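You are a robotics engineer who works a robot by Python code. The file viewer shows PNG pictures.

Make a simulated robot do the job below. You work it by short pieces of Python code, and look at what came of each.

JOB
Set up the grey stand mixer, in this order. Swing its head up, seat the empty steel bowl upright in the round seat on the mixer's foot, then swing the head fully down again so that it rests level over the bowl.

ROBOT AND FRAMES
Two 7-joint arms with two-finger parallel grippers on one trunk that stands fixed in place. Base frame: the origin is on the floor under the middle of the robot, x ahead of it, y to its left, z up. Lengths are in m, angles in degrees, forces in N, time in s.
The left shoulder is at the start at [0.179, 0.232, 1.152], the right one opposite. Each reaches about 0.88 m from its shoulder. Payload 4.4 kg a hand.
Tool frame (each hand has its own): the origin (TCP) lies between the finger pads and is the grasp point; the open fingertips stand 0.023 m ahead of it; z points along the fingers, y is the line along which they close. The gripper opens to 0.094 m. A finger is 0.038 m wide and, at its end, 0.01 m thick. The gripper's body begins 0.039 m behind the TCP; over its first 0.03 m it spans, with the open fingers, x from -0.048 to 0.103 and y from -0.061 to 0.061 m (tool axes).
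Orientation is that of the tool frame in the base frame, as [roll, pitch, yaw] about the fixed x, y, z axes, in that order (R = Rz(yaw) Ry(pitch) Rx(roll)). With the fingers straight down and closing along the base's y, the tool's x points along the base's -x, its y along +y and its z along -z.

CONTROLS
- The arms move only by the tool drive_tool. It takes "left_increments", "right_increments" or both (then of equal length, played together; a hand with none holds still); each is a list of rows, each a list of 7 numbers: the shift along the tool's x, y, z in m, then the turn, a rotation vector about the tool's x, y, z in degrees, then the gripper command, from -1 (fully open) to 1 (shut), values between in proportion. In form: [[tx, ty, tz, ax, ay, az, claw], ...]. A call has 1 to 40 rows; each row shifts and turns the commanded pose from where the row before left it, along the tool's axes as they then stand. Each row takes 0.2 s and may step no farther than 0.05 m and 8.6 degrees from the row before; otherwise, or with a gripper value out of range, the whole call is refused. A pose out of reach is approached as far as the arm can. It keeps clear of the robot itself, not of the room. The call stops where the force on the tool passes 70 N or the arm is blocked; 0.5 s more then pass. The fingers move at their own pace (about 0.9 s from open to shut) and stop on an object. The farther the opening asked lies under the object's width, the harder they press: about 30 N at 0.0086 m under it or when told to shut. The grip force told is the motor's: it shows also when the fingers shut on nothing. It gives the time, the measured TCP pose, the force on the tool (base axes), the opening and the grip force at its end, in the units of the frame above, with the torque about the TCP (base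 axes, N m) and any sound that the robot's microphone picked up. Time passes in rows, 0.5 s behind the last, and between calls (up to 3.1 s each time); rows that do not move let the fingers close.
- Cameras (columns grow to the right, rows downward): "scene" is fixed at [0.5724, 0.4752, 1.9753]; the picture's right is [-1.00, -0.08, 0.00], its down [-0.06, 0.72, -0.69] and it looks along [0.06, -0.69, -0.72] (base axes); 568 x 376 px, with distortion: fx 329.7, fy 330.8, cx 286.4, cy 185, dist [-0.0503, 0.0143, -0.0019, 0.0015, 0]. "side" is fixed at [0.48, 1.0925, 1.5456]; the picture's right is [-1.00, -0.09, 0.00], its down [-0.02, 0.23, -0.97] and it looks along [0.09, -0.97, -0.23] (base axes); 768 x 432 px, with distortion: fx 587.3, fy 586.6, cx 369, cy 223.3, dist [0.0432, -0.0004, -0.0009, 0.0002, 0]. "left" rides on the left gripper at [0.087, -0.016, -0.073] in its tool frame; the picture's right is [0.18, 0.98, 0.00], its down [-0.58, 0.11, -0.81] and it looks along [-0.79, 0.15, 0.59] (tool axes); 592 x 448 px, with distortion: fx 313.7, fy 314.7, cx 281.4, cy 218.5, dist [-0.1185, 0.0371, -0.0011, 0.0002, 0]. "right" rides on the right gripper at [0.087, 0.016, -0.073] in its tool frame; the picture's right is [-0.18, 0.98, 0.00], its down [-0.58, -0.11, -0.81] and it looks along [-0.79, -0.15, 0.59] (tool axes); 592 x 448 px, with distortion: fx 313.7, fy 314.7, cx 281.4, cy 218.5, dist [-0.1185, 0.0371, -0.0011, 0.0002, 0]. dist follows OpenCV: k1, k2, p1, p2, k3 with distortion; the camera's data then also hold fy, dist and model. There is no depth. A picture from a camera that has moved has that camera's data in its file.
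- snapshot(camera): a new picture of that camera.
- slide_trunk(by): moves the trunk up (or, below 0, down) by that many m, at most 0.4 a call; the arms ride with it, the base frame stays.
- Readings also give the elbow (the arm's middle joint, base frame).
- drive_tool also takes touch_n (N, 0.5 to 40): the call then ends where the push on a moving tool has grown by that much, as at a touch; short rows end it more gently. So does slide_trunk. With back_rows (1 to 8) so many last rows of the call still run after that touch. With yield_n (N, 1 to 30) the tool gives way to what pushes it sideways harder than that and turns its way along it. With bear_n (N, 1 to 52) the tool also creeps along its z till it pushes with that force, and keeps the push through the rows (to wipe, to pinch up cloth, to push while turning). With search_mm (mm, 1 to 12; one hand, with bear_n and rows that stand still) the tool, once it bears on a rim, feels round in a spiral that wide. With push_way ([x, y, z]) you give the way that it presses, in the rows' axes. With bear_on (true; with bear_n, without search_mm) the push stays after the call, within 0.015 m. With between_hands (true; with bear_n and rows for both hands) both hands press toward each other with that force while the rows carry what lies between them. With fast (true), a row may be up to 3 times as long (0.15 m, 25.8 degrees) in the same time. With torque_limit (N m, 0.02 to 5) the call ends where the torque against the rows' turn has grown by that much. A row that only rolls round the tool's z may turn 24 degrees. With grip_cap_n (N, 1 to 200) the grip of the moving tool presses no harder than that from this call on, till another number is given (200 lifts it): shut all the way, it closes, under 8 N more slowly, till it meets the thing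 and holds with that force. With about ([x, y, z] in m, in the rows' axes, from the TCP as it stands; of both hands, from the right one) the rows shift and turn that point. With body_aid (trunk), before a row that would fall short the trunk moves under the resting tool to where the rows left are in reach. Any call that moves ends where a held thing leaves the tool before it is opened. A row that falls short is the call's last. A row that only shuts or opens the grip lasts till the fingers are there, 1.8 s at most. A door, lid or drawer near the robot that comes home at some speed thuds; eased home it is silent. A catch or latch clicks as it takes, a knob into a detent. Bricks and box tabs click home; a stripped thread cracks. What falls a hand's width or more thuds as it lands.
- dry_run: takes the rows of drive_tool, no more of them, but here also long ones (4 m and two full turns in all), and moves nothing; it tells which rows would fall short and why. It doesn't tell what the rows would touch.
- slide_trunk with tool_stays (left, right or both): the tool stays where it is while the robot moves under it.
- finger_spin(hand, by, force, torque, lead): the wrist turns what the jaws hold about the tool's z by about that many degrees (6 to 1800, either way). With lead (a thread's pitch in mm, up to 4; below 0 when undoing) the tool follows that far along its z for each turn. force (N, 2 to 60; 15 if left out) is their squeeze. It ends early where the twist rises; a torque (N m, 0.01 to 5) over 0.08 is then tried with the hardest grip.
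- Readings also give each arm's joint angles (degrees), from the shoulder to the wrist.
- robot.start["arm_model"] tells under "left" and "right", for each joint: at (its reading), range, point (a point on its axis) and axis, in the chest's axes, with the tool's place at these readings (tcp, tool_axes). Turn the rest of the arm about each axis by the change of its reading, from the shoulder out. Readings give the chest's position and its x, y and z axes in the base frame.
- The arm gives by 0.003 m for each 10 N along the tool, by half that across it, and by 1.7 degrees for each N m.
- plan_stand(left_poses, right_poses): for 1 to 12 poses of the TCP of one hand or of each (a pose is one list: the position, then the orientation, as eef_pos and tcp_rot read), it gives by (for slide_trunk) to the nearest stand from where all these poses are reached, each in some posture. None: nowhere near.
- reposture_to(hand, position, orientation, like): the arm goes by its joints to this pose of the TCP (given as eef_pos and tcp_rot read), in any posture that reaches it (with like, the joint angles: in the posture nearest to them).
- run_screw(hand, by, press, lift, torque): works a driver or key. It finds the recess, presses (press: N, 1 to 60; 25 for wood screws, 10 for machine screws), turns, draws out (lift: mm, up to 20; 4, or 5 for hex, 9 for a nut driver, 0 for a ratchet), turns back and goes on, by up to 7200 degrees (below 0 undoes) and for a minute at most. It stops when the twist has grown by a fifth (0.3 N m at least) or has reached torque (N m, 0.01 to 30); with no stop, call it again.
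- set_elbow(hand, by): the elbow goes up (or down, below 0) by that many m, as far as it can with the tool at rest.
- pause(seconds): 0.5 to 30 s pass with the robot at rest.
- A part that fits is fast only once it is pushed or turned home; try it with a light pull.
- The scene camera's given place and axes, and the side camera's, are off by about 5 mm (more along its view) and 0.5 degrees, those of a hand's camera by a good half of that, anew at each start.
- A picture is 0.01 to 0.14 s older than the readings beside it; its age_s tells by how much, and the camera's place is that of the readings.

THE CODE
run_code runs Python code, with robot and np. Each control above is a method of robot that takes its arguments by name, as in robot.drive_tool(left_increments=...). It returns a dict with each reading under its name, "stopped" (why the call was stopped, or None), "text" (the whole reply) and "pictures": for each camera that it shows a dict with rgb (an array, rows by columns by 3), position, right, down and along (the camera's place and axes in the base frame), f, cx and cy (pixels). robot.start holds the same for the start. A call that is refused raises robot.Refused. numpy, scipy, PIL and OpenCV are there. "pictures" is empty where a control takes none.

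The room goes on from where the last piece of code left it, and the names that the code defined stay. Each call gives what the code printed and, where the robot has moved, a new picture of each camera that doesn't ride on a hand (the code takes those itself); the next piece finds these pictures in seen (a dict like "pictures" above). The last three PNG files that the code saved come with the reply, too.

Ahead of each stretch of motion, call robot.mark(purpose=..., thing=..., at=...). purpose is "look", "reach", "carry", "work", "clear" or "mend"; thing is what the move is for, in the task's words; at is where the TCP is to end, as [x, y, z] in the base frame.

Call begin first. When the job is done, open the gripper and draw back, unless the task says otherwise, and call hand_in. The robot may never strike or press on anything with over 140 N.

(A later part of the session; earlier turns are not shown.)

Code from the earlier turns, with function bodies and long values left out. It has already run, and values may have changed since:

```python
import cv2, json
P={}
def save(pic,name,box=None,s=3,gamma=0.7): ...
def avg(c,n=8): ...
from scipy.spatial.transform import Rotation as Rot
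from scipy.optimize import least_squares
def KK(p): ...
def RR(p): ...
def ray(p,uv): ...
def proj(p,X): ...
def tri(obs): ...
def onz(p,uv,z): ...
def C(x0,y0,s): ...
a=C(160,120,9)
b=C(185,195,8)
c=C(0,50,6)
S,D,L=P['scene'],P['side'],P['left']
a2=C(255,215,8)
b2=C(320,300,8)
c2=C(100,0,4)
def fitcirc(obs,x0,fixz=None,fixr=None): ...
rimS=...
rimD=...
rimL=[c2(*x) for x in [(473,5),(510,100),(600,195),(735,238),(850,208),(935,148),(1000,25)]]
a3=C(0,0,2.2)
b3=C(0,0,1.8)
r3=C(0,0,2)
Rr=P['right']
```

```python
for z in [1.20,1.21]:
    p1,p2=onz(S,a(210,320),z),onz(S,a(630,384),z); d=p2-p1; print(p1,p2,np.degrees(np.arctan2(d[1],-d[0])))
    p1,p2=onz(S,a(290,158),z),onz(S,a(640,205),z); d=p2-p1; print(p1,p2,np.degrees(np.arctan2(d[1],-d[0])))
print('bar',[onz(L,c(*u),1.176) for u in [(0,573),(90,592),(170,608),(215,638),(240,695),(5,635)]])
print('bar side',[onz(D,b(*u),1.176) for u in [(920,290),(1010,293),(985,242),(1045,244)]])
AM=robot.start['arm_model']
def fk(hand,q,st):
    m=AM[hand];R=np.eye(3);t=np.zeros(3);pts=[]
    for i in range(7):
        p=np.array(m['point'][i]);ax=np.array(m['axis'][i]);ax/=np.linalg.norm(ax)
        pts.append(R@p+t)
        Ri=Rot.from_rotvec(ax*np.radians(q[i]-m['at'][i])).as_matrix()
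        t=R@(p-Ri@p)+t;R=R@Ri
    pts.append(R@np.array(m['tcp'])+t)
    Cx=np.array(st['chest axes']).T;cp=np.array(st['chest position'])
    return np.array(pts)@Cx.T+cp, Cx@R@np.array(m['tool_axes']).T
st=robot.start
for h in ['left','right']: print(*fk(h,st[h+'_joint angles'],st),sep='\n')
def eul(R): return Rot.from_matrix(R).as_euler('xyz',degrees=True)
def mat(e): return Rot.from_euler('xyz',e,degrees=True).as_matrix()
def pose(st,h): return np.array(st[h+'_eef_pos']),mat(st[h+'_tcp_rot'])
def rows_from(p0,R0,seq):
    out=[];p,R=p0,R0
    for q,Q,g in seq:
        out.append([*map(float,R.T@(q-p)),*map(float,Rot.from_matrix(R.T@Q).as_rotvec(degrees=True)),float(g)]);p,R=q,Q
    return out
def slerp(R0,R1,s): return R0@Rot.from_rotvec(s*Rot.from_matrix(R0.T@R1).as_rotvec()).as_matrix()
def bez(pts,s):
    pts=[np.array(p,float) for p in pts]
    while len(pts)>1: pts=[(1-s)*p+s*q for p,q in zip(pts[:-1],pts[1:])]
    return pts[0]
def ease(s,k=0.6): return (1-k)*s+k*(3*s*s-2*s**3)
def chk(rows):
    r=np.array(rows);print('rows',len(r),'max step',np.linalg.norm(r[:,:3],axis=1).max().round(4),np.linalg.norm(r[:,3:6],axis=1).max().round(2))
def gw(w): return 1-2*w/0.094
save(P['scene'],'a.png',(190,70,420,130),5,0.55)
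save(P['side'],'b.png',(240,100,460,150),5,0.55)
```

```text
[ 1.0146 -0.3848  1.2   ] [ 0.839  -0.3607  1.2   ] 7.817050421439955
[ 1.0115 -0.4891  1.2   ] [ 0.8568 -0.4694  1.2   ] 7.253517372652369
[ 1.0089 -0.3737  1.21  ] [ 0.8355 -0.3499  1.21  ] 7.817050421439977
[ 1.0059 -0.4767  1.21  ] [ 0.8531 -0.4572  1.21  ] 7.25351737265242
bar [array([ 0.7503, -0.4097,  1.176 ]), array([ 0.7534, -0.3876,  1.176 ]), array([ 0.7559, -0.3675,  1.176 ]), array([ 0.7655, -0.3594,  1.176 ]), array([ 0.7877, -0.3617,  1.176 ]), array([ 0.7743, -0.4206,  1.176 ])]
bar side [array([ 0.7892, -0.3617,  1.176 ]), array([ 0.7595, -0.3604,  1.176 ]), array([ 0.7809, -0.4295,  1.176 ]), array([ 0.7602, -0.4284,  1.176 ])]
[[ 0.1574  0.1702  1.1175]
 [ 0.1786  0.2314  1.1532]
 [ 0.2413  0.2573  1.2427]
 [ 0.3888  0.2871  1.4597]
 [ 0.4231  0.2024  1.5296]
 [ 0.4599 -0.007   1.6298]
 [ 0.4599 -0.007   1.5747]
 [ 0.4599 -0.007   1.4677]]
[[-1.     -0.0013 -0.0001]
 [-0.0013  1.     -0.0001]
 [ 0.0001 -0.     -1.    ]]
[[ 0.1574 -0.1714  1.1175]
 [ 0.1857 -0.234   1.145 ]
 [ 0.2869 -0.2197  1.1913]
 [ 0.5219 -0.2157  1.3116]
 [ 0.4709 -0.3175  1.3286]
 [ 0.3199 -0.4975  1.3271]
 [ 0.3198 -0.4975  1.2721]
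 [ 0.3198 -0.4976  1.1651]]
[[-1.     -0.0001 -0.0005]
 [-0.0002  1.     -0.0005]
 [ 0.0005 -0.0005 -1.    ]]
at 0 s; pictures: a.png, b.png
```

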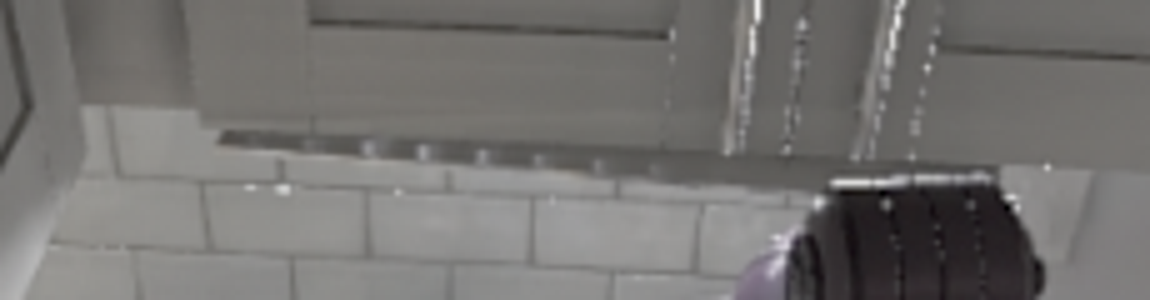

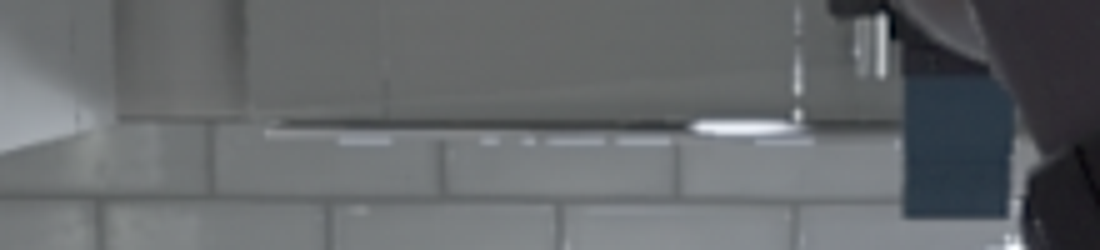

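```python
psi=np.radians(7.6)
F=np.array([-np.cos(psi),np.sin(psi),0]);Lt=np.array([np.sin(psi),np.cos(psi),0]);Z=np.array([0,0,1.])
BAR=np.array([0.753,-0.391,1.176])
def Rh(phi,sgn=1,yaw=0):
    z=-F*np.cos(np.radians(phi))-Z*np.sin(np.radians(phi));x=sgn*Lt
    return Rot.from_euler('z',yaw,degrees=True).as_matrix()@np.c_[x,np.cross(z,x),z]
p0,R0=pose(st,'right')
for sgn in [1,-1]:
    R1=Rh(0,sgn);p1=BAR+0.07*F
    n=20
    seq=[(bez([p0,p0+[0.15,0.03,0.03],p1+0.08*F,p1],ease(i/n)),slerp(R0,R1,ease(i/n)),-1) for i in range(1,n+1)]
    rows=rows_from(p0,R0,seq);chk(rows)
    r=robot.dry_run(right_increments=rows);print(sgn,eul(R1),r)
```

```text
rows 20 max step 0.0273 8.07
1 [90.   0.  82.4] {'stopped': None, 'text': "right hand would fall short: row 12, 13, 14, 15, 16, 17, 18, 19 (row 12: the arm would meet the robot's body; short by 0.015 m and 5.0 degrees; another posture of the arm reaches the last pose; with body_aid the robot looks for a place from which the rows are in reach)", 'right hand would fall short': "row 12, 13, 14, 15, 16, 17, 18, 19 (row 12: the arm would meet the robot's body; short by 0.015 m and 5.0 degrees; another posture of the arm reaches the last pose; with body_aid the robot looks for a place from which the rows are in reach)", 'pictures': {}}
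rows 20 max step 0.0273 7.5
-1 [-90.    0.  -97.6] {'stopped': None, 'text': "right hand would fall short: row 13 (row 13: the arm would meet the robot's body; short by 0.011 m and 4.0 degrees; another posture of the arm reaches the last pose; with body_aid the robot looks for a place from which the rows are in reach)", 'right hand would fall short': "row 13 (row 13: the arm would meet the robot's body; short by 0.011 m and 4.0 degrees; another posture of the arm reaches the last pose; with body_aid the robot looks for a place from which the rows are in reach)", 'pictures': {}}
at 0 s; pictures: scene, side
```

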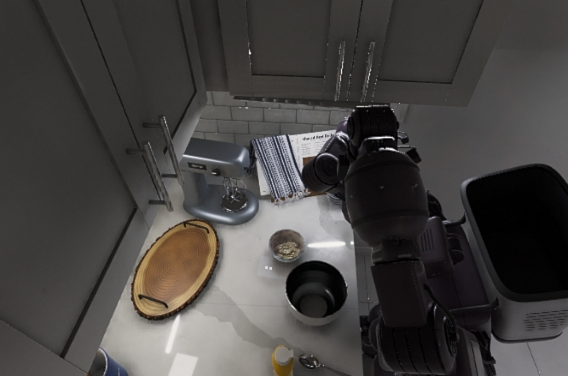

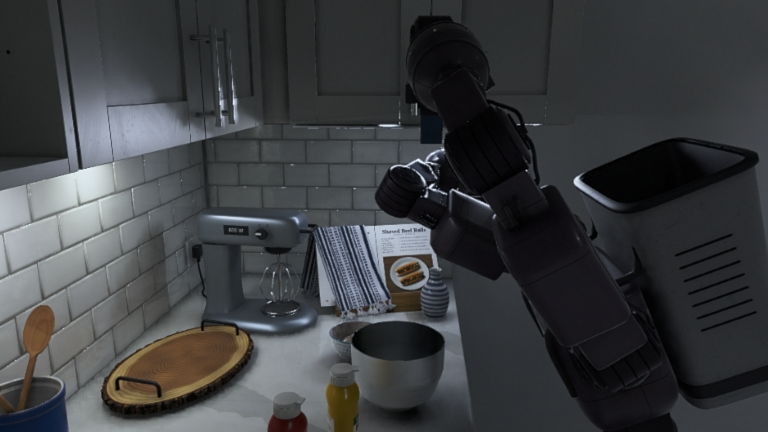

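```python
RNG=np.array(AM['right']['range'])
def rv(ax,ang):
    K=np.array([[0,-ax[2],ax[1]],[ax[2],0,-ax[0]],[-ax[1],ax[0],0]]);return np.eye(3)+np.sin(ang)*K+(1-np.cos(ang))*K@K
MM={h:(np.array(AM[h]['point']),np.array(AM[h]['axis'])/np.linalg.norm(AM[h]['axis'],axis=1)[:,None],np.array(AM[h]['at']),np.array(AM[h]['tcp']),np.array(AM[h]['tool_axes']).T) for h in AM}
def fkJ(hand,q,st):
    PT,AX,AT,TC,TA=MM[hand];R=np.array(st['chest axes']).T.copy();t=np.array(st['chest position'],float);pts=[];axs=[]
    for i in range(7):
        pts.append(R@PT[i]+t);axs.append(R@AX[i]);Ri=rv(AX[i],np.radians(q[i]-AT[i]));t=R@(PT[i]-Ri@PT[i])+t;R=R@Ri
    p=R@TC+t;pts=np.array(pts);axs=np.array(axs)
    return p,R@TA,np.r_[np.cross(axs,p-pts).T,axs.T],pts
def ik(hand,p,R,q,st,it=60):
    q=np.array(q,float)
    for k in range(it):
        pp,RRr,J,pts=fkJ(hand,q,st);e=np.r_[p-pp,Rot.from_matrix(R@RRr.T).as_rotvec()]
        if np.linalg.norm(e)<3e-4: return q,True,pts
        W=np.ones(7)
        for _ in range(3):
            Jw=J*W;dq=np.degrees(Jw.T@np.linalg.solve(Jw@Jw.T+1e-4*np.eye(6),e))
            bad=((q<=RNG[:,0]+1e-6)&(dq<0))|((q>=RNG[:,1]-1e-6)&(dq>0))
            if not bad.any(): break
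            W[bad]=0
        dq*=min(1,20/np.abs(dq).max());q=np.clip(q+dq,RNG[:,0],RNG[:,1])
    return q,False,pts
def family(hand,p,R,st,n=40):
    rs=np.random.RandomState(0);out=[]
    for _ in range(n):
        q,ok,pts=ik(hand,p,R,rs.uniform(RNG[:,0],RNG[:,1]),st)
        if ok and all(np.abs(q-o[0]).max()>18 for o in out): out.append((q,pts[3]))
    for q,e in sorted(out,key=lambda o:o[0][0]): print(q.round(0),e.round(2))
def track(hand,seq,q,st,every=2):
    for i,(p,R,g) in enumerate(seq):
        q,ok,pts=ik(hand,p,R,q,st)
        if i%every==every-1 or i==len(seq)-1 or not ok: print(i,ok,q.round(0),'elb',pts[3].round(2),'wr',pts[5].round(2))
    return q
for sgn in [1,-1]:
    print('sgn',sgn);family('right',BAR+0.005*F,Rh(0,sgn),st);print();family('right',np.array([0.90,-0.41,1.40]),Rh(-10,sgn),st)
    R1=Rh(0,sgn)
    seq=[(bez([p0,p0+[0.15,0.03,0.03],p1+0.08*F,p1],ease(i/n)),slerp(R0,R1,ease(i/n)),-1) for i in range(1,n+1)]
    track('right',seq,st['right_joint angles'],st)
```

```text
sgn 1
[ -53.  121.   76.  111.    3.  -49. -163.] [ 0.31 -0.56  1.24]
[ -22.  126.   40.  112.    2.  -48. -151.] [ 0.31 -0.54  1.29]
[  -8.  133.   21.  112.    0.  -48. -139.] [ 0.31 -0.51  1.33]
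[ 52.  64.   2. 116.  14. -59. 138.] [ 0.36 -0.54  0.98]
[ 56.  40.  16. 117.  13. -65. 109.] [ 0.4  -0.44  0.89]
[ 60.  88. -23. 117.  11. -53. 169.] [ 0.32 -0.59  1.12]
[ 67.  16.  33. 117.   9. -71.  80.] [ 0.45 -0.29  0.87]
[ 84.  -3.  54. 118.   4. -74.  51.] [ 0.49 -0.15  0.93]
[  96.   99.  -70.  118.    5.  -51. -171.] [ 0.32 -0.58  1.21]
[122. -12.  99. 119.  -4. -74.   8.] [ 0.51 -0.04  1.13]
[162.  16. 147. 117. -12. -66. -47.] [ 0.45 -0.14  1.4 ]

code8:23: RuntimeWarning: divide by zero encountered in scalar divide
  dq*=min(1,20/np.abs(dq).max());q=np.clip(q+dq,RNG[:,0],RNG[:,1])
[-64. 147. 122.  59.  25. -30. 146.] [ 0.44 -0.46  1.23]
[-45. 144.  86.  58.  25. -24. 170.] [ 0.41 -0.46  1.28]
[ -33.  146.   62.   59.   22.  -21. -172.] [ 0.4  -0.44  1.32]
[  96.   47.    4.   71. -164.   47.  -78.] [ 0.52 -0.4   1.1 ]
[ 96.  52.  -4.  71.  18. -46. 109.] [ 0.51 -0.42  1.11]
[  97.   60.  -17.   71. -159.   43.  -60.] [ 0.49 -0.45  1.14]
[101.  66. -30.  71.  23. -40. 131.] [ 0.48 -0.48  1.17]
[101.  29.  30.  71.   6. -51.  75.] [ 0.56 -0.3   1.09]
[ 109.   73.  -49.   71. -156.   36.  -35.] [ 0.45 -0.49  1.21]
[115.  14.  61.  72.  -5. -51.  46.] [ 0.56 -0.19  1.15]
[129.  78. -83.  72.  22. -31. 167.] [ 0.43 -0.49  1.27]
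[135.   9.  93.  72. -15. -47.  17.] [ 0.53 -0.14  1.25]
[ 140.   10.  101.   72.  163.   46. -171.] [ 0.52 -0.14  1.28]
[ 146.   77. -113.   72.   17.  -27. -172.] [ 0.41 -0.48  1.32]
[150.  14. 120.  72. 160.  42. 172.] [ 0.49 -0.15  1.34]
[162.  26. 145.  71. 158.  35. 143.] [ 0.45 -0.2   1.41]
[163.  27. 147.  71. -22. -34. -39.] [ 0.45 -0.21  1.42]
1 True [ 140.   22.   82.  131. -122.  -95. -123.] elb [ 0.52 -0.21  1.31] wr [ 0.33 -0.5   1.33]
3 True [ 141.   21.   84.  129. -118. -103. -112.] elb [ 0.52 -0.2   1.32] wr [ 0.35 -0.5   1.33]
5 True [ 142.   19.   86.  128. -109. -110.  -98.] elb [ 0.52 -0.19  1.32] wr [ 0.37 -0.5   1.33]
7 True [ 143.   15.   91.  129.  -96. -115.  -81.] elb [ 0.51 -0.16  1.31] wr [ 0.39 -0.49  1.31]
9 True [ 145.   11.   97.  131.  -80. -114.  -64.] elb [ 0.5  -0.13  1.32] wr [ 0.41 -0.47  1.29]
11 True [ 147.    6.  105.  133.  -62. -109.  -48.] elb [ 0.49 -0.1   1.32] wr [ 0.44 -0.44  1.26]
13 True [ 149.    3.  113.  134.  -44. -100.  -37.] elb [ 0.48 -0.08  1.32] wr [ 0.46 -0.41  1.23]
15 True [151.  -0. 121. 133. -29. -91. -30.] elb [ 0.47 -0.06  1.31] wr [ 0.49 -0.39  1.21]
17 True [151.  -2. 126. 131. -18. -84. -26.] elb [ 0.47 -0.05  1.31] wr [ 0.51 -0.37  1.19]
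19 True [151.  -3. 129. 130. -10. -79. -24.] elb [ 0.47 -0.04  1.31] wr [ 0.52 -0.36  1.18]
sgn -1
[-57. 121.  80. 111.   3. -49.  16.] [ 0.31 -0.56  1.24]
[ -5. 138.  15. 113.  -1. -48.  48.] [ 0.32 -0.49  1.35]
[ 52.  58.   5. 116.  14. -60. -49.] [ 0.37 -0.52  0.96]
[ 53.  75.  -7. 116.  13. -56. -29.] [ 0.34 -0.57  1.04]
[  73.    7.   41.  118.    7.  -72. -113.] [ 0.47 -0.23  0.88]
[ 75.  95. -44. 118.   8. -52.   1.] [ 0.32 -0.59  1.17]
[  85.   -4.   56.  118.    4.  -74. -131.] [ 0.49 -0.14  0.93]
[ 106.  -12.   81.  119.   -1.  -75. -156.] [ 0.51 -0.06  1.04]
[137.  -8. 116. 118.  -7. -73. 172.] [ 0.5  -0.04  1.22]
[161.  15. 146. 117. -11. -67. 134.] [ 0.45 -0.13  1.39]

[-62. 147. 119.  59.  25. -29. -32.] [ 0.43 -0.46  1.23]
[ -31.  147.   58.   59. -159.   21. -168.] [ 0.4  -0.44  1.32]
[-31. 147.  58.  59.  21. -21.  12.] [ 0.4  -0.44  1.32]
[  96.   51.   -2.   71. -162.   46.  107.] [ 0.52 -0.42  1.11]
[ 99.  62. -22.  71.  22. -42. -56.] [ 0.49 -0.46  1.15]
[ 104.   25.   37.   71.    3.  -52. -111.] [ 0.56 -0.27  1.1 ]
[109.  73. -49.  71.  24. -36. -35.] [ 0.45 -0.49  1.21]
[ 114.   75.  -58.   72. -156.   34.  151.] [ 0.45 -0.49  1.23]
[ 131.    9.   87.   72.  -13.  -48. -157.] [ 0.54 -0.14  1.23]
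[142.  11. 105.  72. 162.  45.   6.] [ 0.52 -0.14  1.29]
[ 147.   76. -114.   72. -164.   27. -171.] [ 0.41 -0.48  1.33]
[150.  14. 119.  72. -20. -42. 172.] [ 0.49 -0.15  1.34]
[159.  22. 137.  71. -22. -37. 153.] [ 0.46 -0.18  1.39]
1 True [ 140.   19.   81.  134. -119.  -89. -130.] elb [ 0.52 -0.19  1.31] wr [ 0.33 -0.48  1.33]
3 True [ 141.   12.   81.  135. -112.  -89. -131.] elb [ 0.52 -0.15  1.3 ] wr [ 0.36 -0.45  1.33]
5 True [ 141.    5.   83.  137. -101.  -87. -132.] elb [ 0.51 -0.1   1.29] wr [ 0.38 -0.42  1.33]
7 True [ 140.   -3.   85.  139.  -88.  -85. -135.] elb [ 0.5  -0.06  1.26] wr [ 0.4  -0.39  1.31]
9 True [ 137.  -10.   88.  140.  -72.  -83. -138.] elb [ 0.49 -0.02  1.23] wr [ 0.43 -0.36  1.29]
11 True [ 133.  -15.   90.  140.  -55.  -81. -144.] elb [ 0.48 -0.    1.19] wr [ 0.45 -0.34  1.26]
13 True [ 128.  -17.   91.  138.  -38.  -80. -150.] elb [0.48 0.   1.16] wr [ 0.47 -0.34  1.23]
15 True [ 123.  -18.   92.  136.  -22.  -80. -157.] elb [ 0.48 -0.    1.13] wr [ 0.49 -0.34  1.21]
17 True [ 119.  -17.   92.  133.  -11.  -82. -163.] elb [ 0.49 -0.01  1.11] wr [ 0.51 -0.35  1.19]
19 True [ 117.  -16.   92.  131.   -3.  -83. -166.] elb [ 0.5  -0.02  1.09] wr [ 0.52 -0.36  1.18]
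at 0 s; pictures: none, as the robot has not moved
```

```python
import warnings;warnings.simplefilter('ignore')
BOWL=np.array([0.519,0.008,1.052]);SEAT=np.array([0.857,-0.404,0.944]);RB=0.091
def Rdown(yaw): return Rot.from_euler('z',yaw,degrees=True).as_matrix()@np.diag([-1.,1,-1])
for ang,yaw in [(90,0),(135,45),(180,90),(-90,180),(-90,0)]:
    print('pick',ang,yaw);family('right',BOWL+RB*np.array([np.cos(np.radians(ang)),np.sin(np.radians(ang)),0])-0.015*Z,Rdown(yaw),st,30)
print('place');family('right',SEAT+RB*Lt+0.125*Z,Rdown(-7.6),st,30)
for sgn in [1,-1]:
  for phi in [0,15,30]:
    R1=Rh(phi,sgn);p1=BAR-0.05*R1[:,2]
    n=24
    seq=[(bez([p0,p0+[0.25,0.03,0.05],p1-0.03*R1[:,2],p1],ease(i/n)),slerp(R0,R1,ease(i/n)),-1) for i in range(1,n+1)]
    rows=rows_from(p0,R0,seq)
    r=robot.dry_run(right_increments=rows);print(sgn,phi,r['text'])
    track('right',seq,st['right_joint angles'],st,8)
```

```text
pick 90 0
[ 101.   22.  -51.  107.   83. -115.  102.] [ 0.55 -0.22  1.06]
[110.  28. -61. 108. -89. 103. -77.] [ 0.56 -0.24  1.12]
[134.  35. -88. 108. -72.  76. -82.] [ 0.54 -0.24  1.27]
[ 167.   24. -127.  108.  -33.   44. -109.] [ 0.42 -0.14  1.43]
pick 135 45
[ 100.   23.  -51.  120.  -92.  115. -111.] [ 0.56 -0.23  1.06]
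[ 100.   23.  -51.  120.   89. -115.   69.] [ 0.56 -0.23  1.06]
[ 124.   36.  -76.  121.  -78.   85. -113.] [ 0.55 -0.26  1.22]
[ 169.   28. -122.  120.  -41.   41. -141.] [ 0.41 -0.17  1.44]
pick 180 90
[  97.   31.  -49.  132.  -86.  115. -151.] [ 0.55 -0.28  1.05]
[  97.   31.  -49.  132.   94. -114.   29.] [ 0.55 -0.28  1.05]
[ 151.   45. -104.  133.  -66.   57. -165.] [ 0.48 -0.29  1.37]
[ 161.   42. -114.  133.  121.  -48.    9.] [ 0.44 -0.26  1.42]
pick -90 180
[  90.   48.  -41.  128.   92. -115.  -84.] [ 0.52 -0.4   1.05]
[ 90.  48. -41. 128. -88. 115.  96.] [ 0.52 -0.4   1.05]
[ 153.   59. -119.  128.  -65.   57.   82.] [ 0.45 -0.37  1.37]
pick -90 0
[  90.   48.  -41.  128.   92. -115.   96.] [ 0.52 -0.4   1.05]
[ 90.  48. -41. 128. -88. 115. -84.] [ 0.52 -0.4   1.05]
[109.  60. -65. 128. -80.  93. -87.] [ 0.51 -0.43  1.17]
[ 169.   48. -138.  128.  -49.   42. -111.] [ 0.41 -0.3   1.44]
place
[ 100.   41.  -19.   43. -135.  115. -163.] [ 0.55 -0.34  1.11]
[ 103.   46.  -37.   43.   63. -110.   21.] [ 0.54 -0.36  1.13]
[ 104.   47.  -41.   43. -114.  108. -158.] [ 0.54 -0.37  1.14]
[ 108.   15.   57.   43.  -46. -115.  -15.] [ 0.56 -0.21  1.11]
[110.  14.  62.  43. 128. 113. 163.] [ 0.56 -0.2   1.12]
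[ 116.   12.   81.   44.  -71. -106.  -21.] [ 0.56 -0.18  1.14]
[ 118.   53.  -86.   44.  -77.   93. -157.] [ 0.53 -0.38  1.21]
[123.  12. 100.  44. -89. -99. -22.] [ 0.56 -0.17  1.18]
[126.  13. 107.  44.  84.  96. 158.] [ 0.55 -0.17  1.19]
[ 129.   52. -117.   43.  127.  -84.   19.] [ 0.53 -0.36  1.25]
[ 130.   51. -119.   43.  -51.   83. -161.] [ 0.53 -0.36  1.25]
[133.  17. 129.  43.  63.  87. 161.] [ 0.55 -0.18  1.23]
[ 134.   48. -135.   43.  143.  -79.   14.] [ 0.52 -0.34  1.27]
1 0 every row is in reach
7 True [ 141.   15.   90.  121.  -99. -113.  -82.] elb [ 0.52 -0.16  1.3 ] wr [ 0.43 -0.5   1.33]
15 True [146.   4. 112. 125. -46. -97. -34.] elb [ 0.49 -0.09  1.3 ] wr [ 0.51 -0.43  1.24]
23 True [149.  -3. 128. 126.  -9. -76. -22.] elb [ 0.47 -0.04  1.3 ] wr [ 0.54 -0.36  1.18]
1 15 right hand would fall short: row 13, 14, 15, 16, 17, 18, 19, 20, 21, 22, 23 (row 13: the arm would meet the robot's body; short by 0.018 m and 6.0 degrees; another posture of the arm reaches the last pose; with body_aid the robot looks for a place from which the rows are in reach)
7 True [ 139.   14.   88.  120. -101. -113.  -80.] elb [ 0.52 -0.16  1.29] wr [ 0.44 -0.49  1.34]
15 True [143.   1. 103. 120. -57. -98. -23.] elb [ 0.5  -0.08  1.28] wr [ 0.53 -0.42  1.29]
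23 True [144.  -8. 113. 124. -30. -74.  -2.] elb [ 0.48 -0.03  1.26] wr [ 0.55 -0.36  1.23]
1 30 right hand would fall short: row 11, 12, 13, 14, 15, 16, 17, 18, 19, 20, 21, 22 (row 11: the arm would meet the robot's body; short by 0.008 m and 2.0 degrees; another posture of the arm reaches the last pose; with body_aid the robot looks for a place from which the rows are in reach)
7 True [ 137.   13.   86.  119. -103. -113.  -77.] elb [ 0.53 -0.15  1.28] wr [ 0.46 -0.49  1.35]
15 True [ 139.    0.   95.  114.  -67. -100.  -14.] elb [ 0.51 -0.08  1.26] wr [ 0.55 -0.42  1.32]
23 True [139.  -8. 101. 117. -50. -79.  14.] elb [ 0.49 -0.03  1.24] wr [ 0.57 -0.37  1.28]
-1 0 every row is in reach
7 True [ 138.    1.   85.  130.  -94.  -88. -123.] elb [ 0.51 -0.08  1.26] wr [ 0.44 -0.41  1.33]
15 True [ 126.  -15.   89.  129.  -42.  -75. -141.] elb [ 0.49 -0.01  1.15] wr [ 0.52 -0.34  1.25]
23 True [ 114.  -15.   89.  127.   -3.  -81. -163.] elb [ 0.5  -0.03  1.08] wr [ 0.54 -0.36  1.18]
-1 15 every row is in reach
7 True [ 139.    2.   85.  127.  -99.  -90. -123.] elb [ 0.51 -0.09  1.27] wr [ 0.45 -0.42  1.34]
15 True [ 132.  -12.   90.  124.  -58.  -79. -140.] elb [ 0.49 -0.02  1.19] wr [ 0.54 -0.35  1.29]
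23 True [ 124.  -12.   92.  124.  -26.  -84. -164.] elb [ 0.5  -0.03  1.15] wr [ 0.55 -0.36  1.23]
-1 30 every row is in reach
7 True [ 139.    3.   86.  124. -103.  -92. -123.] elb [ 0.51 -0.09  1.27] wr [ 0.46 -0.43  1.35]
15 True [ 136.   -8.   91.  117.  -72.  -82. -137.] elb [ 0.49 -0.03  1.23] wr [ 0.56 -0.36  1.32]
23 True [ 132.   -9.   93.  117.  -48.  -84. -162.] elb [ 0.5  -0.04  1.2 ] wr [ 0.57 -0.37  1.28]
at 0 s; pictures: scene, side
```

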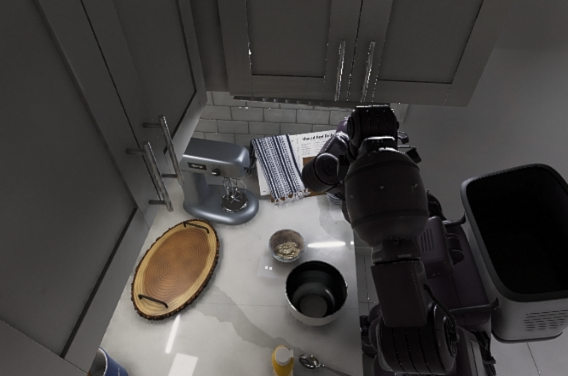

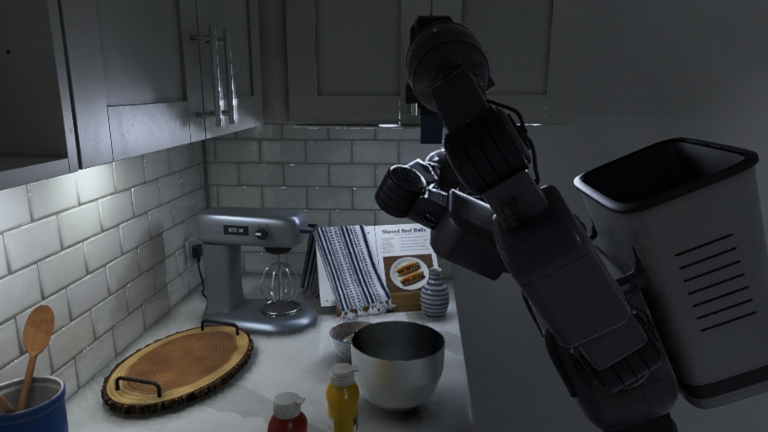

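```python
def sm(s,a,b): 
    u=np.clip((s-a)/(b-a),0,1);return ease(u,0.5)
def Rz(d): return Rot.from_euler('z',d,degrees=True).as_matrix()
R1=Rh(0,1);Rn=R1@Rz(-90);print(Rn)
p1=BAR+0.05*F
for n,a0,b0 in [(24,0.75,0.4),(26,0.7,0.5),(24,0.8,0.25)]:
    seq=[]
    for i in range(1,n+1):
        s=i/n
        seq.append((bez([p0,p0+[0.15,0.02,0.06],p1+0.1*F+0.03*Z,p1],ease(min(1,s/0.9),0.8)),slerp(R0,Rn,sm(s,0,a0))@Rz(90*sm(s,b0,1)),gw(0.094-0.044*sm(s,0.5,1))))
    rows=rows_from(p0,R0,seq);chk(rows)
    r=robot.dry_run(right_increments=rows);print(r['text'])
    track('right',seq,st['right_joint angles'],st,2)
```

```text
[[ 0.      0.1323  0.9912]
 [ 0.      0.9912 -0.1323]
 [-1.      0.      0.    ]]
rows 24 max step 0.0278 9.05
right hand would fall short: row 7, 8, 9, 10, 11, 12, 13, 14, 15, 16, 17, 18, 19, 20, 21, 22, 23, 24 (row 7: the arm would meet the robot's body; short by 0.012 m and 3.0 degrees; another posture of the arm reaches the last pose; with body_aid the robot looks for a place from which the rows are in reach)
1 True [ 142.   22.   80.  133. -120.  -92. -128.] elb [ 0.52 -0.21  1.32] wr [ 0.32 -0.49  1.33]
3 True [ 144.   20.   81.  133. -114.  -95. -125.] elb [ 0.51 -0.19  1.33] wr [ 0.32 -0.48  1.34]
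5 True [ 146.   16.   83.  134. -104.  -98. -119.] elb [ 0.5  -0.16  1.34] wr [ 0.34 -0.47  1.34]
7 True [ 147.   11.   87.  136.  -90. -100. -113.] elb [ 0.49 -0.13  1.33] wr [ 0.36 -0.45  1.33]
9 True [ 147.    5.   92.  138.  -74.  -99. -105.] elb [ 0.49 -0.09  1.32] wr [ 0.38 -0.42  1.3 ]
11 True [148.  -1. 100. 139. -55. -94. -91.] elb [ 0.48 -0.06  1.31] wr [ 0.42 -0.4   1.28]
13 True [149.  -5. 110. 138. -37. -88. -78.] elb [ 0.47 -0.04  1.3 ] wr [ 0.45 -0.38  1.24]
15 True [150.  -5. 120. 135. -22. -83. -67.] elb [ 0.46 -0.03  1.3 ] wr [ 0.49 -0.37  1.21]
17 True [151.  -3. 128. 131. -11. -80. -58.] elb [ 0.46 -0.04  1.31] wr [ 0.51 -0.36  1.18]
19 True [154.   1. 133. 128. -11. -76. -49.] elb [ 0.46 -0.06  1.33] wr [ 0.53 -0.36  1.18]
21 True [157.   4. 137. 126. -11. -75. -42.] elb [ 0.46 -0.08  1.35] wr [ 0.54 -0.36  1.18]
23 True [159.   7. 139. 126. -11. -74. -37.] elb [ 0.45 -0.09  1.37] wr [ 0.54 -0.36  1.18]
rows 26 max step 0.0257 8.88
right hand would fall short: row 8, 9, 10, 11, 12, 13, 14, 15, 16, 17, 18, 19, 20, 21, 22, 23, 24, 25, 26 (row 8: the arm would meet the robot's body; short by 0.012 m and 3.0 degrees; another posture of the arm reaches the last pose; with body_aid the robot looks for a place from which the rows are in reach)
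1 True [ 142.   22.   80.  133. -120.  -92. -129.] elb [ 0.51 -0.21  1.32] wr [ 0.32 -0.49  1.33]
3 True [ 144.   20.   81.  134. -114.  -95. -126.] elb [ 0.51 -0.19  1.34] wr [ 0.32 -0.49  1.33]
5 True [ 147.   17.   83.  135. -105.  -98. -121.] elb [ 0.5  -0.17  1.34] wr [ 0.33 -0.47  1.33]
7 True [ 148.   13.   86.  137.  -92. -100. -116.] elb [ 0.49 -0.14  1.34] wr [ 0.34 -0.45  1.32]
9 True [ 149.    7.   91.  139.  -77. -100. -110.] elb [ 0.49 -0.11  1.33] wr [ 0.37 -0.43  1.31]
11 True [ 148.    2.   98.  141.  -59.  -97. -105.] elb [ 0.48 -0.08  1.32] wr [ 0.39 -0.41  1.28]
13 True [148.  -3. 106. 140. -40. -93. -99.] elb [ 0.47 -0.05  1.3 ] wr [ 0.43 -0.39  1.25]
15 True [149.  -5. 116. 138. -25. -87. -89.] elb [ 0.47 -0.04  1.3 ] wr [ 0.46 -0.37  1.22]
17 True [151.  -4. 125. 134. -13. -83. -79.] elb [ 0.46 -0.04  1.31] wr [ 0.49 -0.36  1.19]
19 True [155.  -0. 132. 130. -11. -78. -68.] elb [ 0.46 -0.05  1.33] wr [ 0.52 -0.36  1.18]
21 True [158.   4. 137. 127. -11. -75. -58.] elb [ 0.45 -0.08  1.36] wr [ 0.54 -0.36  1.18]
23 True [161.   9. 141. 126. -12. -73. -50.] elb [ 0.45 -0.1   1.38] wr [ 0.54 -0.36  1.18]
25 True [163.  12. 144. 126. -12. -72. -45.] elb [ 0.44 -0.11  1.4 ] wr [ 0.54 -0.36  1.18]
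rows 24 max step 0.0278 8.4
right hand would fall short: row 7, 8, 9, 10, 11, 12, 13, 14 (row 7: the arm would meet the robot's body; short by 0.016 m and 4.0 degrees; another posture of the arm reaches the last pose; with body_aid the robot looks for a place from which the rows are in reach)
1 True [ 142.   22.   80.  133. -120.  -92. -128.] elb [ 0.52 -0.21  1.32] wr [ 0.32 -0.49  1.33]
3 True [ 144.   20.   81.  133. -114.  -95. -124.] elb [ 0.51 -0.19  1.33] wr [ 0.33 -0.48  1.34]
5 True [ 146.   16.   83.  133. -105.  -98. -119.] elb [ 0.5  -0.16  1.33] wr [ 0.34 -0.47  1.34]
7 True [ 146.   10.   86.  135.  -93. -101. -105.] elb [ 0.5  -0.13  1.33] wr [ 0.37 -0.45  1.33]
9 True [ 146.    4.   90.  136.  -77. -100.  -89.] elb [ 0.49 -0.09  1.31] wr [ 0.39 -0.43  1.31]
11 True [146.  -1.  98. 137. -60. -95. -73.] elb [ 0.48 -0.06  1.3 ] wr [ 0.42 -0.4   1.29]
13 True [147.  -5. 106. 137. -43. -89. -60.] elb [ 0.47 -0.04  1.29] wr [ 0.46 -0.38  1.25]
15 True [147.  -7. 115. 134. -27. -83. -50.] elb [ 0.47 -0.03  1.28] wr [ 0.49 -0.37  1.22]
17 True [148.  -6. 122. 131. -15. -80. -43.] elb [ 0.47 -0.03  1.28] wr [ 0.51 -0.36  1.19]
19 True [149.  -4. 127. 128. -10. -78. -36.] elb [ 0.47 -0.04  1.29] wr [ 0.53 -0.36  1.18]
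21 True [151.  -2. 130. 126. -10. -76. -31.] elb [ 0.47 -0.05  1.31] wr [ 0.54 -0.36  1.18]
23 True [153.  -0. 132. 126. -10. -76. -27.] elb [ 0.47 -0.06  1.32] wr [ 0.54 -0.36  1.18]
at 0 s; pictures: scene, side
```

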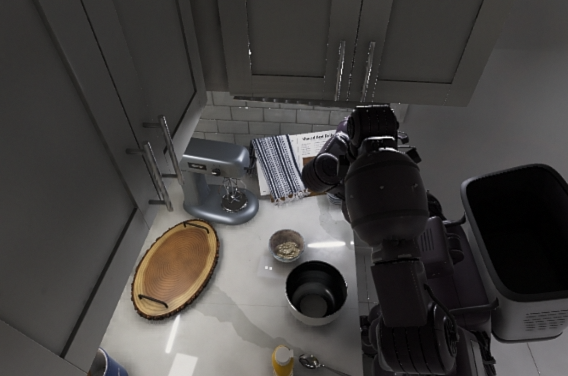

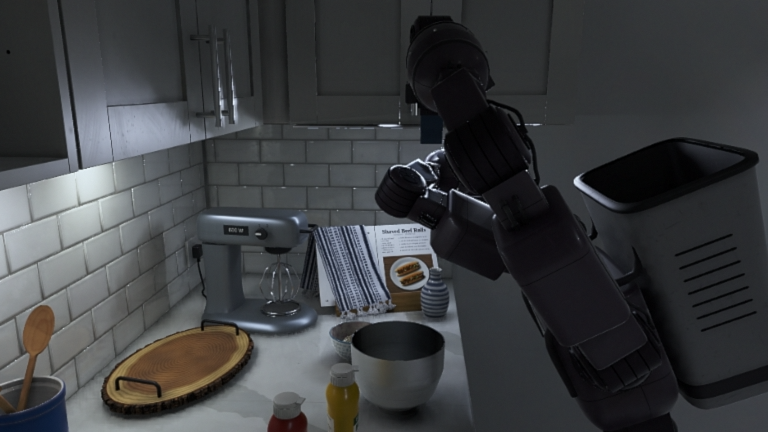

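```python
pl0,Rl0=pose(st,'left')
n=24
def reach(kind):
    seq=[]
    for i in range(1,n+1):
        s=i/n
        if kind==0: seq.append((bez([p0,p0+[0.15,0.02,0.06],p1+0.1*F+0.03*Z,p1],ease(min(1,s/0.9),0.8)),slerp(R0,Rn,sm(s,0,.8))@Rz(90*sm(s,.25,1)),gw(0.094-0.044*sm(s,0.5,1))))
        else: seq.append((bez([p0,p0+[0.22,0.03,0.04],p1+0.05*F,p1],ease(s)),slerp(R0,R1,ease(s)),gw(0.094-0.044*sm(s,0.5,1))))
    return seq
for tgt in [[0.46,0.15,1.44],[0.46,0.25,1.40]]:
    seql=[(pl0+(np.array(tgt)-pl0)*sm(i/n,0,0.5),Rl0,-1) for i in range(1,n+1)]
    track('left',seql[:12],st['left_joint angles'],st,4)
    for kind in [0,1]:
        r=robot.dry_run(right_increments=rows_from(p0,R0,reach(kind)),left_increments=rows_from(pl0,Rl0,seql));print(tgt,kind,r['text'])
```

```text
3 True [ 168.   55.  -80.   84.  -37.  115. -101.] elb [0.38 0.33 1.45] wr [0.46 0.04 1.62]
7 True [ 170.   64.  -85.   91.  -36.  115. -105.] elb [0.36 0.39 1.44] wr [0.46 0.1  1.61]
8 False [ 170.   66.  -86.   92.  -36.  115. -106.] elb [0.36 0.4  1.44] wr [0.46 0.12 1.61]
9 False [ 170.   68.  -86.   94.  -36.  115. -107.] elb [0.35 0.41 1.43] wr [0.46 0.13 1.6 ]
10 False [ 170.   70.  -87.   95.  -36.  115. -107.] elb [0.35 0.42 1.43] wr [0.46 0.14 1.6 ]
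11 False [ 170.   71.  -87.   96.  -36.  115. -108.] elb [0.35 0.43 1.42] wr [0.46 0.15 1.59]
[0.46, 0.15, 1.44] 0 left hand would fall short: row 10 (row 10: joint 1, 6 at its end (1 is at the shoulder); short by 0.008 m and 0.0 degrees; the last pose is in reach with the trunk moved by 0.05 m; with body_aid the robot looks for a place from which the rows are in reach)
right hand would fall short: row 7, 8, 9, 10, 11, 12, 13, 14 (row 7: the arm would meet the robot's body; short by 0.016 m and 4.0 degrees; another posture of the arm reaches the last pose; with body_aid the robot looks for a place from which the rows are in reach)
[0.46, 0.15, 1.44] 1 left hand would fall short: row 10 (row 10: joint 1, 6 at its end (1 is at the shoulder); short by 0.008 m and 0.0 degrees; the last pose is in reach with the trunk moved by 0.05 m; with body_aid the robot looks for a place from which the rows are in reach)
right hand would fall short: row 15, 16, 17, 18, 19, 20, 21, 22, 23 (row 15: the arm would meet the robot's body; short by 0.015 m and 6.0 degrees; another posture of the arm reaches the last pose; with body_aid the robot looks for a place from which the rows are in reach)
3 True [ 166.   59.  -79.   89.  -37.  115. -101.] elb [0.38 0.36 1.44] wr [0.46 0.07 1.61]
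7 False [ 170.   75.  -88.   99.  -37.  115. -110.] elb [0.34 0.45 1.41] wr [0.46 0.17 1.58]
8 False [ 170.   78.  -89.  102.  -38.  115. -111.] elb [0.33 0.47 1.4 ] wr [0.46 0.2  1.57]
9 False [ 170.   81.  -91.  104.  -39.  115. -113.] elb [0.32 0.48 1.39] wr [0.46 0.21 1.56]
10 False [ 170.   84.  -92.  105.  -40.  115. -114.] elb [0.32 0.49 1.38] wr [0.46 0.23 1.55]
11 False [ 170.   85.  -92.  106.  -41.  115. -116.] elb [0.31 0.5  1.38] wr [0.46 0.24 1.55]
[0.46, 0.25, 1.4] 0 left hand would fall short: row 9, 10, 11 (row 9: joint 1, 6 at its end (1 is at the shoulder); short by 0.013 m and 0.0 degrees; another posture of the arm reaches the last pose; with body_aid the robot looks for a place from which the rows are in reach)
right hand would fall short: row 7, 8, 9, 10, 11, 12, 13, 14 (row 7: the arm would meet the robot's body; short by 0.016 m and 4.0 degrees; another posture of the arm reaches the last pose; with body_aid the robot looks for a place from which the rows are in reach)
[0.46, 0.25, 1.4] 1 left hand would fall short: row 9, 10, 11 (row 9: joint 1, 6 at its end (1 is at the shoulder); short by 0.013 m and 0.0 degrees; another posture of the arm reaches the last pose; with body_aid the robot looks for a place from which the rows are in reach)
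right hand would fall short: row 15, 16, 17, 18, 19, 20, 21, 22, 23 (row 15: the arm would meet the robot's body; short by 0.015 m and 6.0 degrees; another posture of the arm reaches the last pose; with body_aid the robot looks for a place from which the rows are in reach)
at 0 s; pictures: scene, side
```

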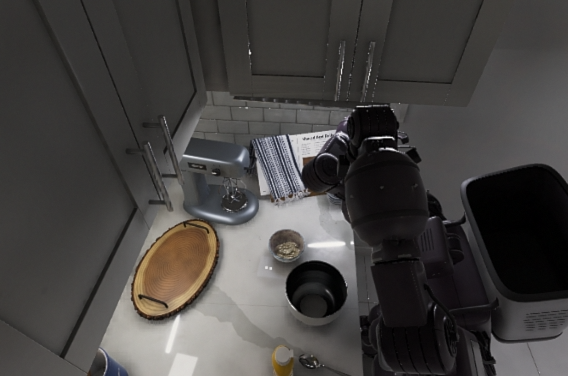

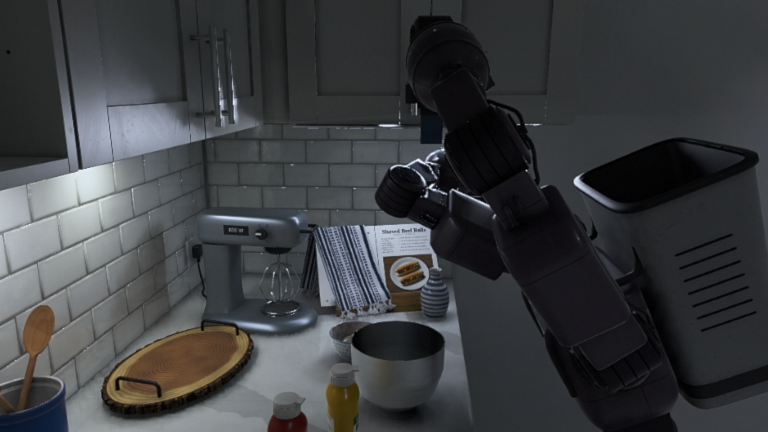

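```python
def line(pa,Ra,pb,Rb,n,g=-1,a=0,b=1): return [(pa+(np.array(pb)-pa)*np.clip((i/n-a)/(b-a),0,1),slerp(Ra,Rb,np.clip((i/n-a)/(b-a),0,1)),g) for i in range(1,n+1)]
# left hand towards right elbow
sl=line(pl0,Rl0,[0.52,-0.21,1.33],Rl0,20)
print(robot.dry_run(left_increments=rows_from(pl0,Rl0,sl))['text'])
# same, but right arm leaves first
sl=line(pl0,Rl0,[0.52,-0.21,1.33],Rl0,40,a=0.5)
sr=line(p0,R0,[0.85,-0.35,1.0],R0,40,b=0.5)
print(robot.dry_run(left_increments=rows_from(pl0,Rl0,sl),right_increments=rows_from(p0,R0,sr))['text'])
track('right',sr[:20],st['right_joint angles'],st,10)
# pure rolls at start
for s_ in [1,-1]:
    print(s_,robot.dry_run(right_increments=[[0,0,0,0,0,8*s_,-1]]*35)['text'])
```

```text
left hand would fall short: row 13, 14, 15, 16, 17, 18, 19, 20 (row 13: the arm would meet the other arm; short by 0.006 m and 0.0 degrees; the last pose is in reach with the trunk moved by -0.05 m; with body_aid the robot looks for a place from which the rows are in reach)
left hand would fall short: row 23, 24, 25, 26, 27, 28, 29, 30, 31, 32, 33, 34, 35, 36, 37, 38, 39, 40 (row 23: the arm would meet the other arm; short by 0.013 m and 0.0 degrees; the last pose is in reach with the trunk moved by -0.05 m; with body_aid the robot looks for a place from which the rows are in reach)
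right hand would fall short: row 6, 7, 8, 9, 10, 11, 12, 13, 14, 15, 16, 17, 18, 19, 20 (row 6: the arm would meet the robot's body; short by 0.008 m and 0.0 degrees; another posture of the arm reaches the last pose; with body_aid the robot looks for a place from which the rows are in reach)
9 True [ 127.   -1.   96.  113. -100. -100.  -86.] elb [ 0.53 -0.09  1.18] wr [ 0.58 -0.42  1.24]
19 True [118.   9. 101.  53. -88. -94. -37.] elb [ 0.56 -0.17  1.14] wr [ 0.85 -0.35  1.16]
1 every row is in reach
-1 right hand would fall short: row 9, 10, 11, 12, 13, 14, 15, 16, 17, 18, 19, 20, 21, 22, 23, 24, 25, 26, 27, 28, 29, 30, 31, 32, 33, 34, 35 (row 9: joint 1, 7 at its end (1 is at the shoulder); short by 0.001 m and 7.0 degrees; another posture of the arm reaches the last pose; with body_aid the robot looks for a place from which the rows are in reach)
at 0 s; pictures: scene, side
```

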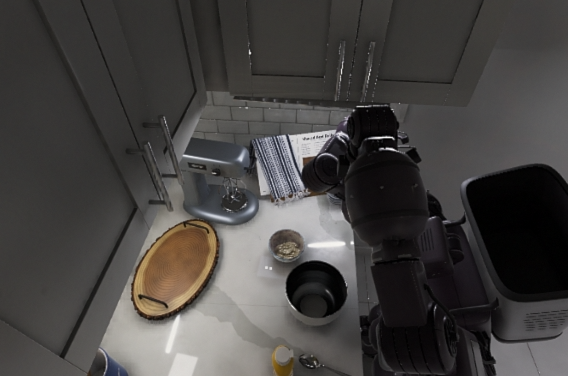

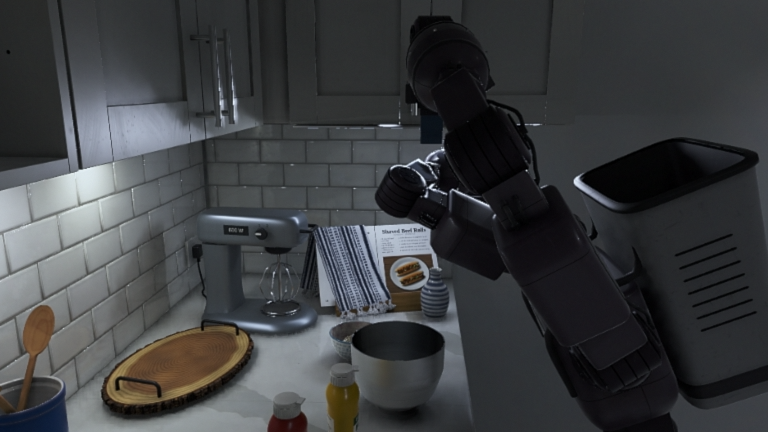

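```python
HINGE=SEAT-0.18*F;HINGE[2]=1.15
def arcp(th,H=None,P_=None):
    H=HINGE if H is None else H;P_=BAR if P_ is None else P_
    return H+Rot.from_rotvec(Lt*np.radians(th)).apply(P_-H)
print(arcp(30),arcp(60))
res=[]
for c1 in [[0.25,0.03,0.05],[0.3,0.0,0.05],[0.3,0.0,0.12],[0.2,0.0,0.15],[0.35,0.03,0.08]]:
  for yaw in [0,6]:
    for b in [1.0,0.8]:
      n=24;R1=Rh(0,1,yaw);p1=BAR+0.05*F
      seq=[(bez([p0,p0+c1,p1+0.03*F,p1],ease(i/n)),slerp(R0,R1,ease(min(1,i/n/b),0.4)),-1) for i in range(1,n+1)]
      seq+=[(BAR+0.008*F,R1,-1)]+[(arcp(t)+0.008*F,R1,-1) for t in range(6,61,6)]
      r=robot.dry_run(right_increments=rows_from(p0,R0,seq));print(c1,yaw,b,r['text'][:170])
```

```text
[ 0.8037 -0.3978  1.3149] [ 0.9165 -0.4128  1.4096]
[0.25, 0.03, 0.05] 0 1.0 right hand would fall short: row 29, 30 (row 29: the arm would meet the robot's body; short by 0.009 m and 0.0 degrees; another posture of the arm reaches the last pose; 
[0.25, 0.03, 0.05] 0 0.8 right hand would fall short: row 29, 30 (row 29: the arm would meet the robot's body; short by 0.013 m and 0.0 degrees; another posture of the arm reaches the last pose; 
[0.25, 0.03, 0.05] 6 1.0 every row is in reach
[0.25, 0.03, 0.05] 6 0.8 every row is in reach
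[0.3, 0.0, 0.05] 0 1.0 right hand would fall short: row 29, 30 (row 29: the arm would meet the robot's body; short by 0.011 m and 0.0 degrees; another posture of the arm reaches the last pose; 
[0.3, 0.0, 0.05] 0 0.8 right hand would fall short: row 29, 30 (row 29: the arm would meet the robot's body; short by 0.011 m and 0.0 degrees; another posture of the arm reaches the last pose; 
[0.3, 0.0, 0.05] 6 1.0 every row is in reach
[0.3, 0.0, 0.05] 6 0.8 every row is in reach
[0.3, 0.0, 0.12] 0 1.0 right hand would fall short: row 29, 30 (row 29: the arm would meet the robot's body; short by 0.014 m and 0.0 degrees; another posture of the arm reaches the last pose; 
[0.3, 0.0, 0.12] 0 0.8 right hand would fall short: row 29, 30 (row 29: the arm would meet the robot's body; short by 0.008 m and 0.0 degrees; another posture of the arm reaches the last pose; 
[0.3, 0.0, 0.12] 6 1.0 every row is in reach
[0.3, 0.0, 0.12] 6 0.8 every row is in reach
[0.2, 0.0, 0.15] 0 1.0 right hand would fall short: row 15, 16, 17, 18, 19, 20, 21, 22, 23, 24, 26, 27, 28, 29, 30, 31, 32, 33, 34, 35 (row 15: the arm would meet the robot's body; short by 0.0
[0.2, 0.0, 0.15] 0 0.8 right hand would fall short: row 14, 15, 16, 17, 18, 19, 20, 21, 22, 26, 27, 28, 29, 30, 31, 32, 33, 34, 35 (row 14: the arm would meet the robot's body; short by 0.016 m
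[0.2, 0.0, 0.15] 6 1.0 every row is in reach
[0.2, 0.0, 0.15] 6 0.8 every row is in reach
[0.35, 0.03, 0.08] 0 1.0 right hand would fall short: row 29, 30 (row 29: the arm would meet the robot's body; short by 0.01 m and 0.0 degrees; another posture of the arm reaches the last pose; w
[0.35, 0.03, 0.08] 0 0.8 right hand would fall short: row 29, 30 (row 29: the arm would meet the robot's body; short by 0.011 m and 0.0 degrees; another posture of the arm reaches the last pose; 
[0.35, 0.03, 0.08] 6 1.0 every row is in reach
[0.35, 0.03, 0.08] 6 0.8 every row is in reach
at 0 s; pictures: scene, side
```

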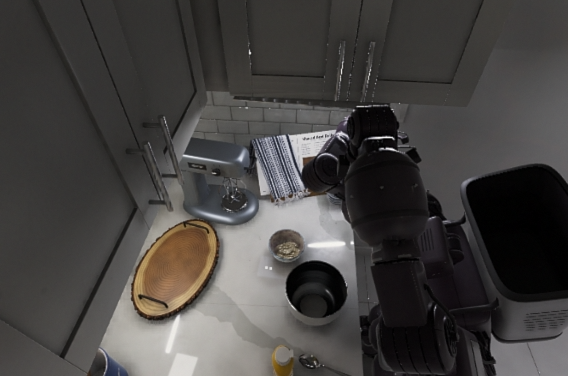

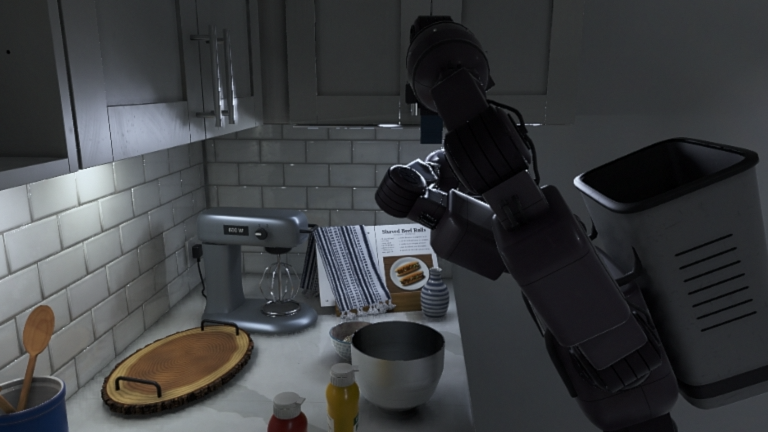

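```python
def show(r,h='right'):
    print('t',r['time'],'stop',r['stopped'],'pos',r[h+'_eef_pos'],'rot',r[h+'_tcp_rot'],'F',r[h+'_force'],'T',r[h+'_wrist_torque'],'w',r[h+'_grip_width'],r[h+'_finger_force'],'\n   q',r[h+'_joint angles'],'elb',r[h+'_elbow'],'chest',r.get('chest position'),{k:v for k,v in r.items() if k not in robot.start and not k.startswith('left')})
CMD=[p0,R0]
def go(seq,**kw):
    global st
    rows=rows_from(CMD[0],CMD[1],seq)
    r=robot.drive_tool(right_increments=rows,**kw);st={**st,**r};show(r)
    if r['stopped'] or any(k in kw for k in ['yield_n','bear_n']): CMD[:]=pose(r,'right')
    else: CMD[:]=seq[-1][:2]
    return r
n=20;R1=Rh(0,1,6);p1=BAR+0.055*F
seq=[(bez([p0,p0+[0.3,0,0.05],p1+0.03*F,p1],ease(i/n)),slerp(R0,R1,ease(i/n,0.4)),gw(0.094-0.04*sm(i/n,0.4,1))) for i in range(1,n+1)]
rows=rows_from(p0,R0,seq);chk(rows)
d=robot.dry_run(right_increments=rows)['text'];print(d)
track('right',seq,st['right_joint angles'],st,4)
if d.startswith('every'):
    robot.mark(purpose='reach',thing="the stand mixer's head handle",at=list(map(float,BAR+0.008*F)))
    r=go(seq[:12])
    if not r['stopped'] and r['right_elbow'][2]>1.26: r=go(seq[12:])
    P['right']=avg('right',4);save(P['right'],'r.png',s=2)
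```

```text
rows 20 max step 0.0348 7.24
right hand would fall short: row 15, 16, 17, 18, 19, 20 (row 15: the arm would meet the robot's body; short by 0.003 m and 2.0 degrees; another posture of the arm reaches the last pose; with body_aid the robot looks for a place from which the rows are in reach)
3 True [ 140.   20.   86.  122. -113. -107. -103.] elb [ 0.52 -0.2   1.31] wr [ 0.4  -0.52  1.34]
7 True [ 141.   15.   96.  116.  -87. -114.  -67.] elb [ 0.52 -0.17  1.3 ] wr [ 0.48 -0.51  1.32]
11 True [ 146.    9.  108.  119.  -60. -104.  -42.] elb [ 0.5  -0.12  1.31] wr [ 0.51 -0.47  1.27]
15 True [150.   4. 122. 124. -34. -92. -31.] elb [ 0.48 -0.09  1.32] wr [ 0.53 -0.41  1.21]
19 True [152.   2. 131. 126. -14. -83. -27.] elb [ 0.47 -0.07  1.32] wr [ 0.54 -0.38  1.18]
at 0 s; pictures: scene, side
```

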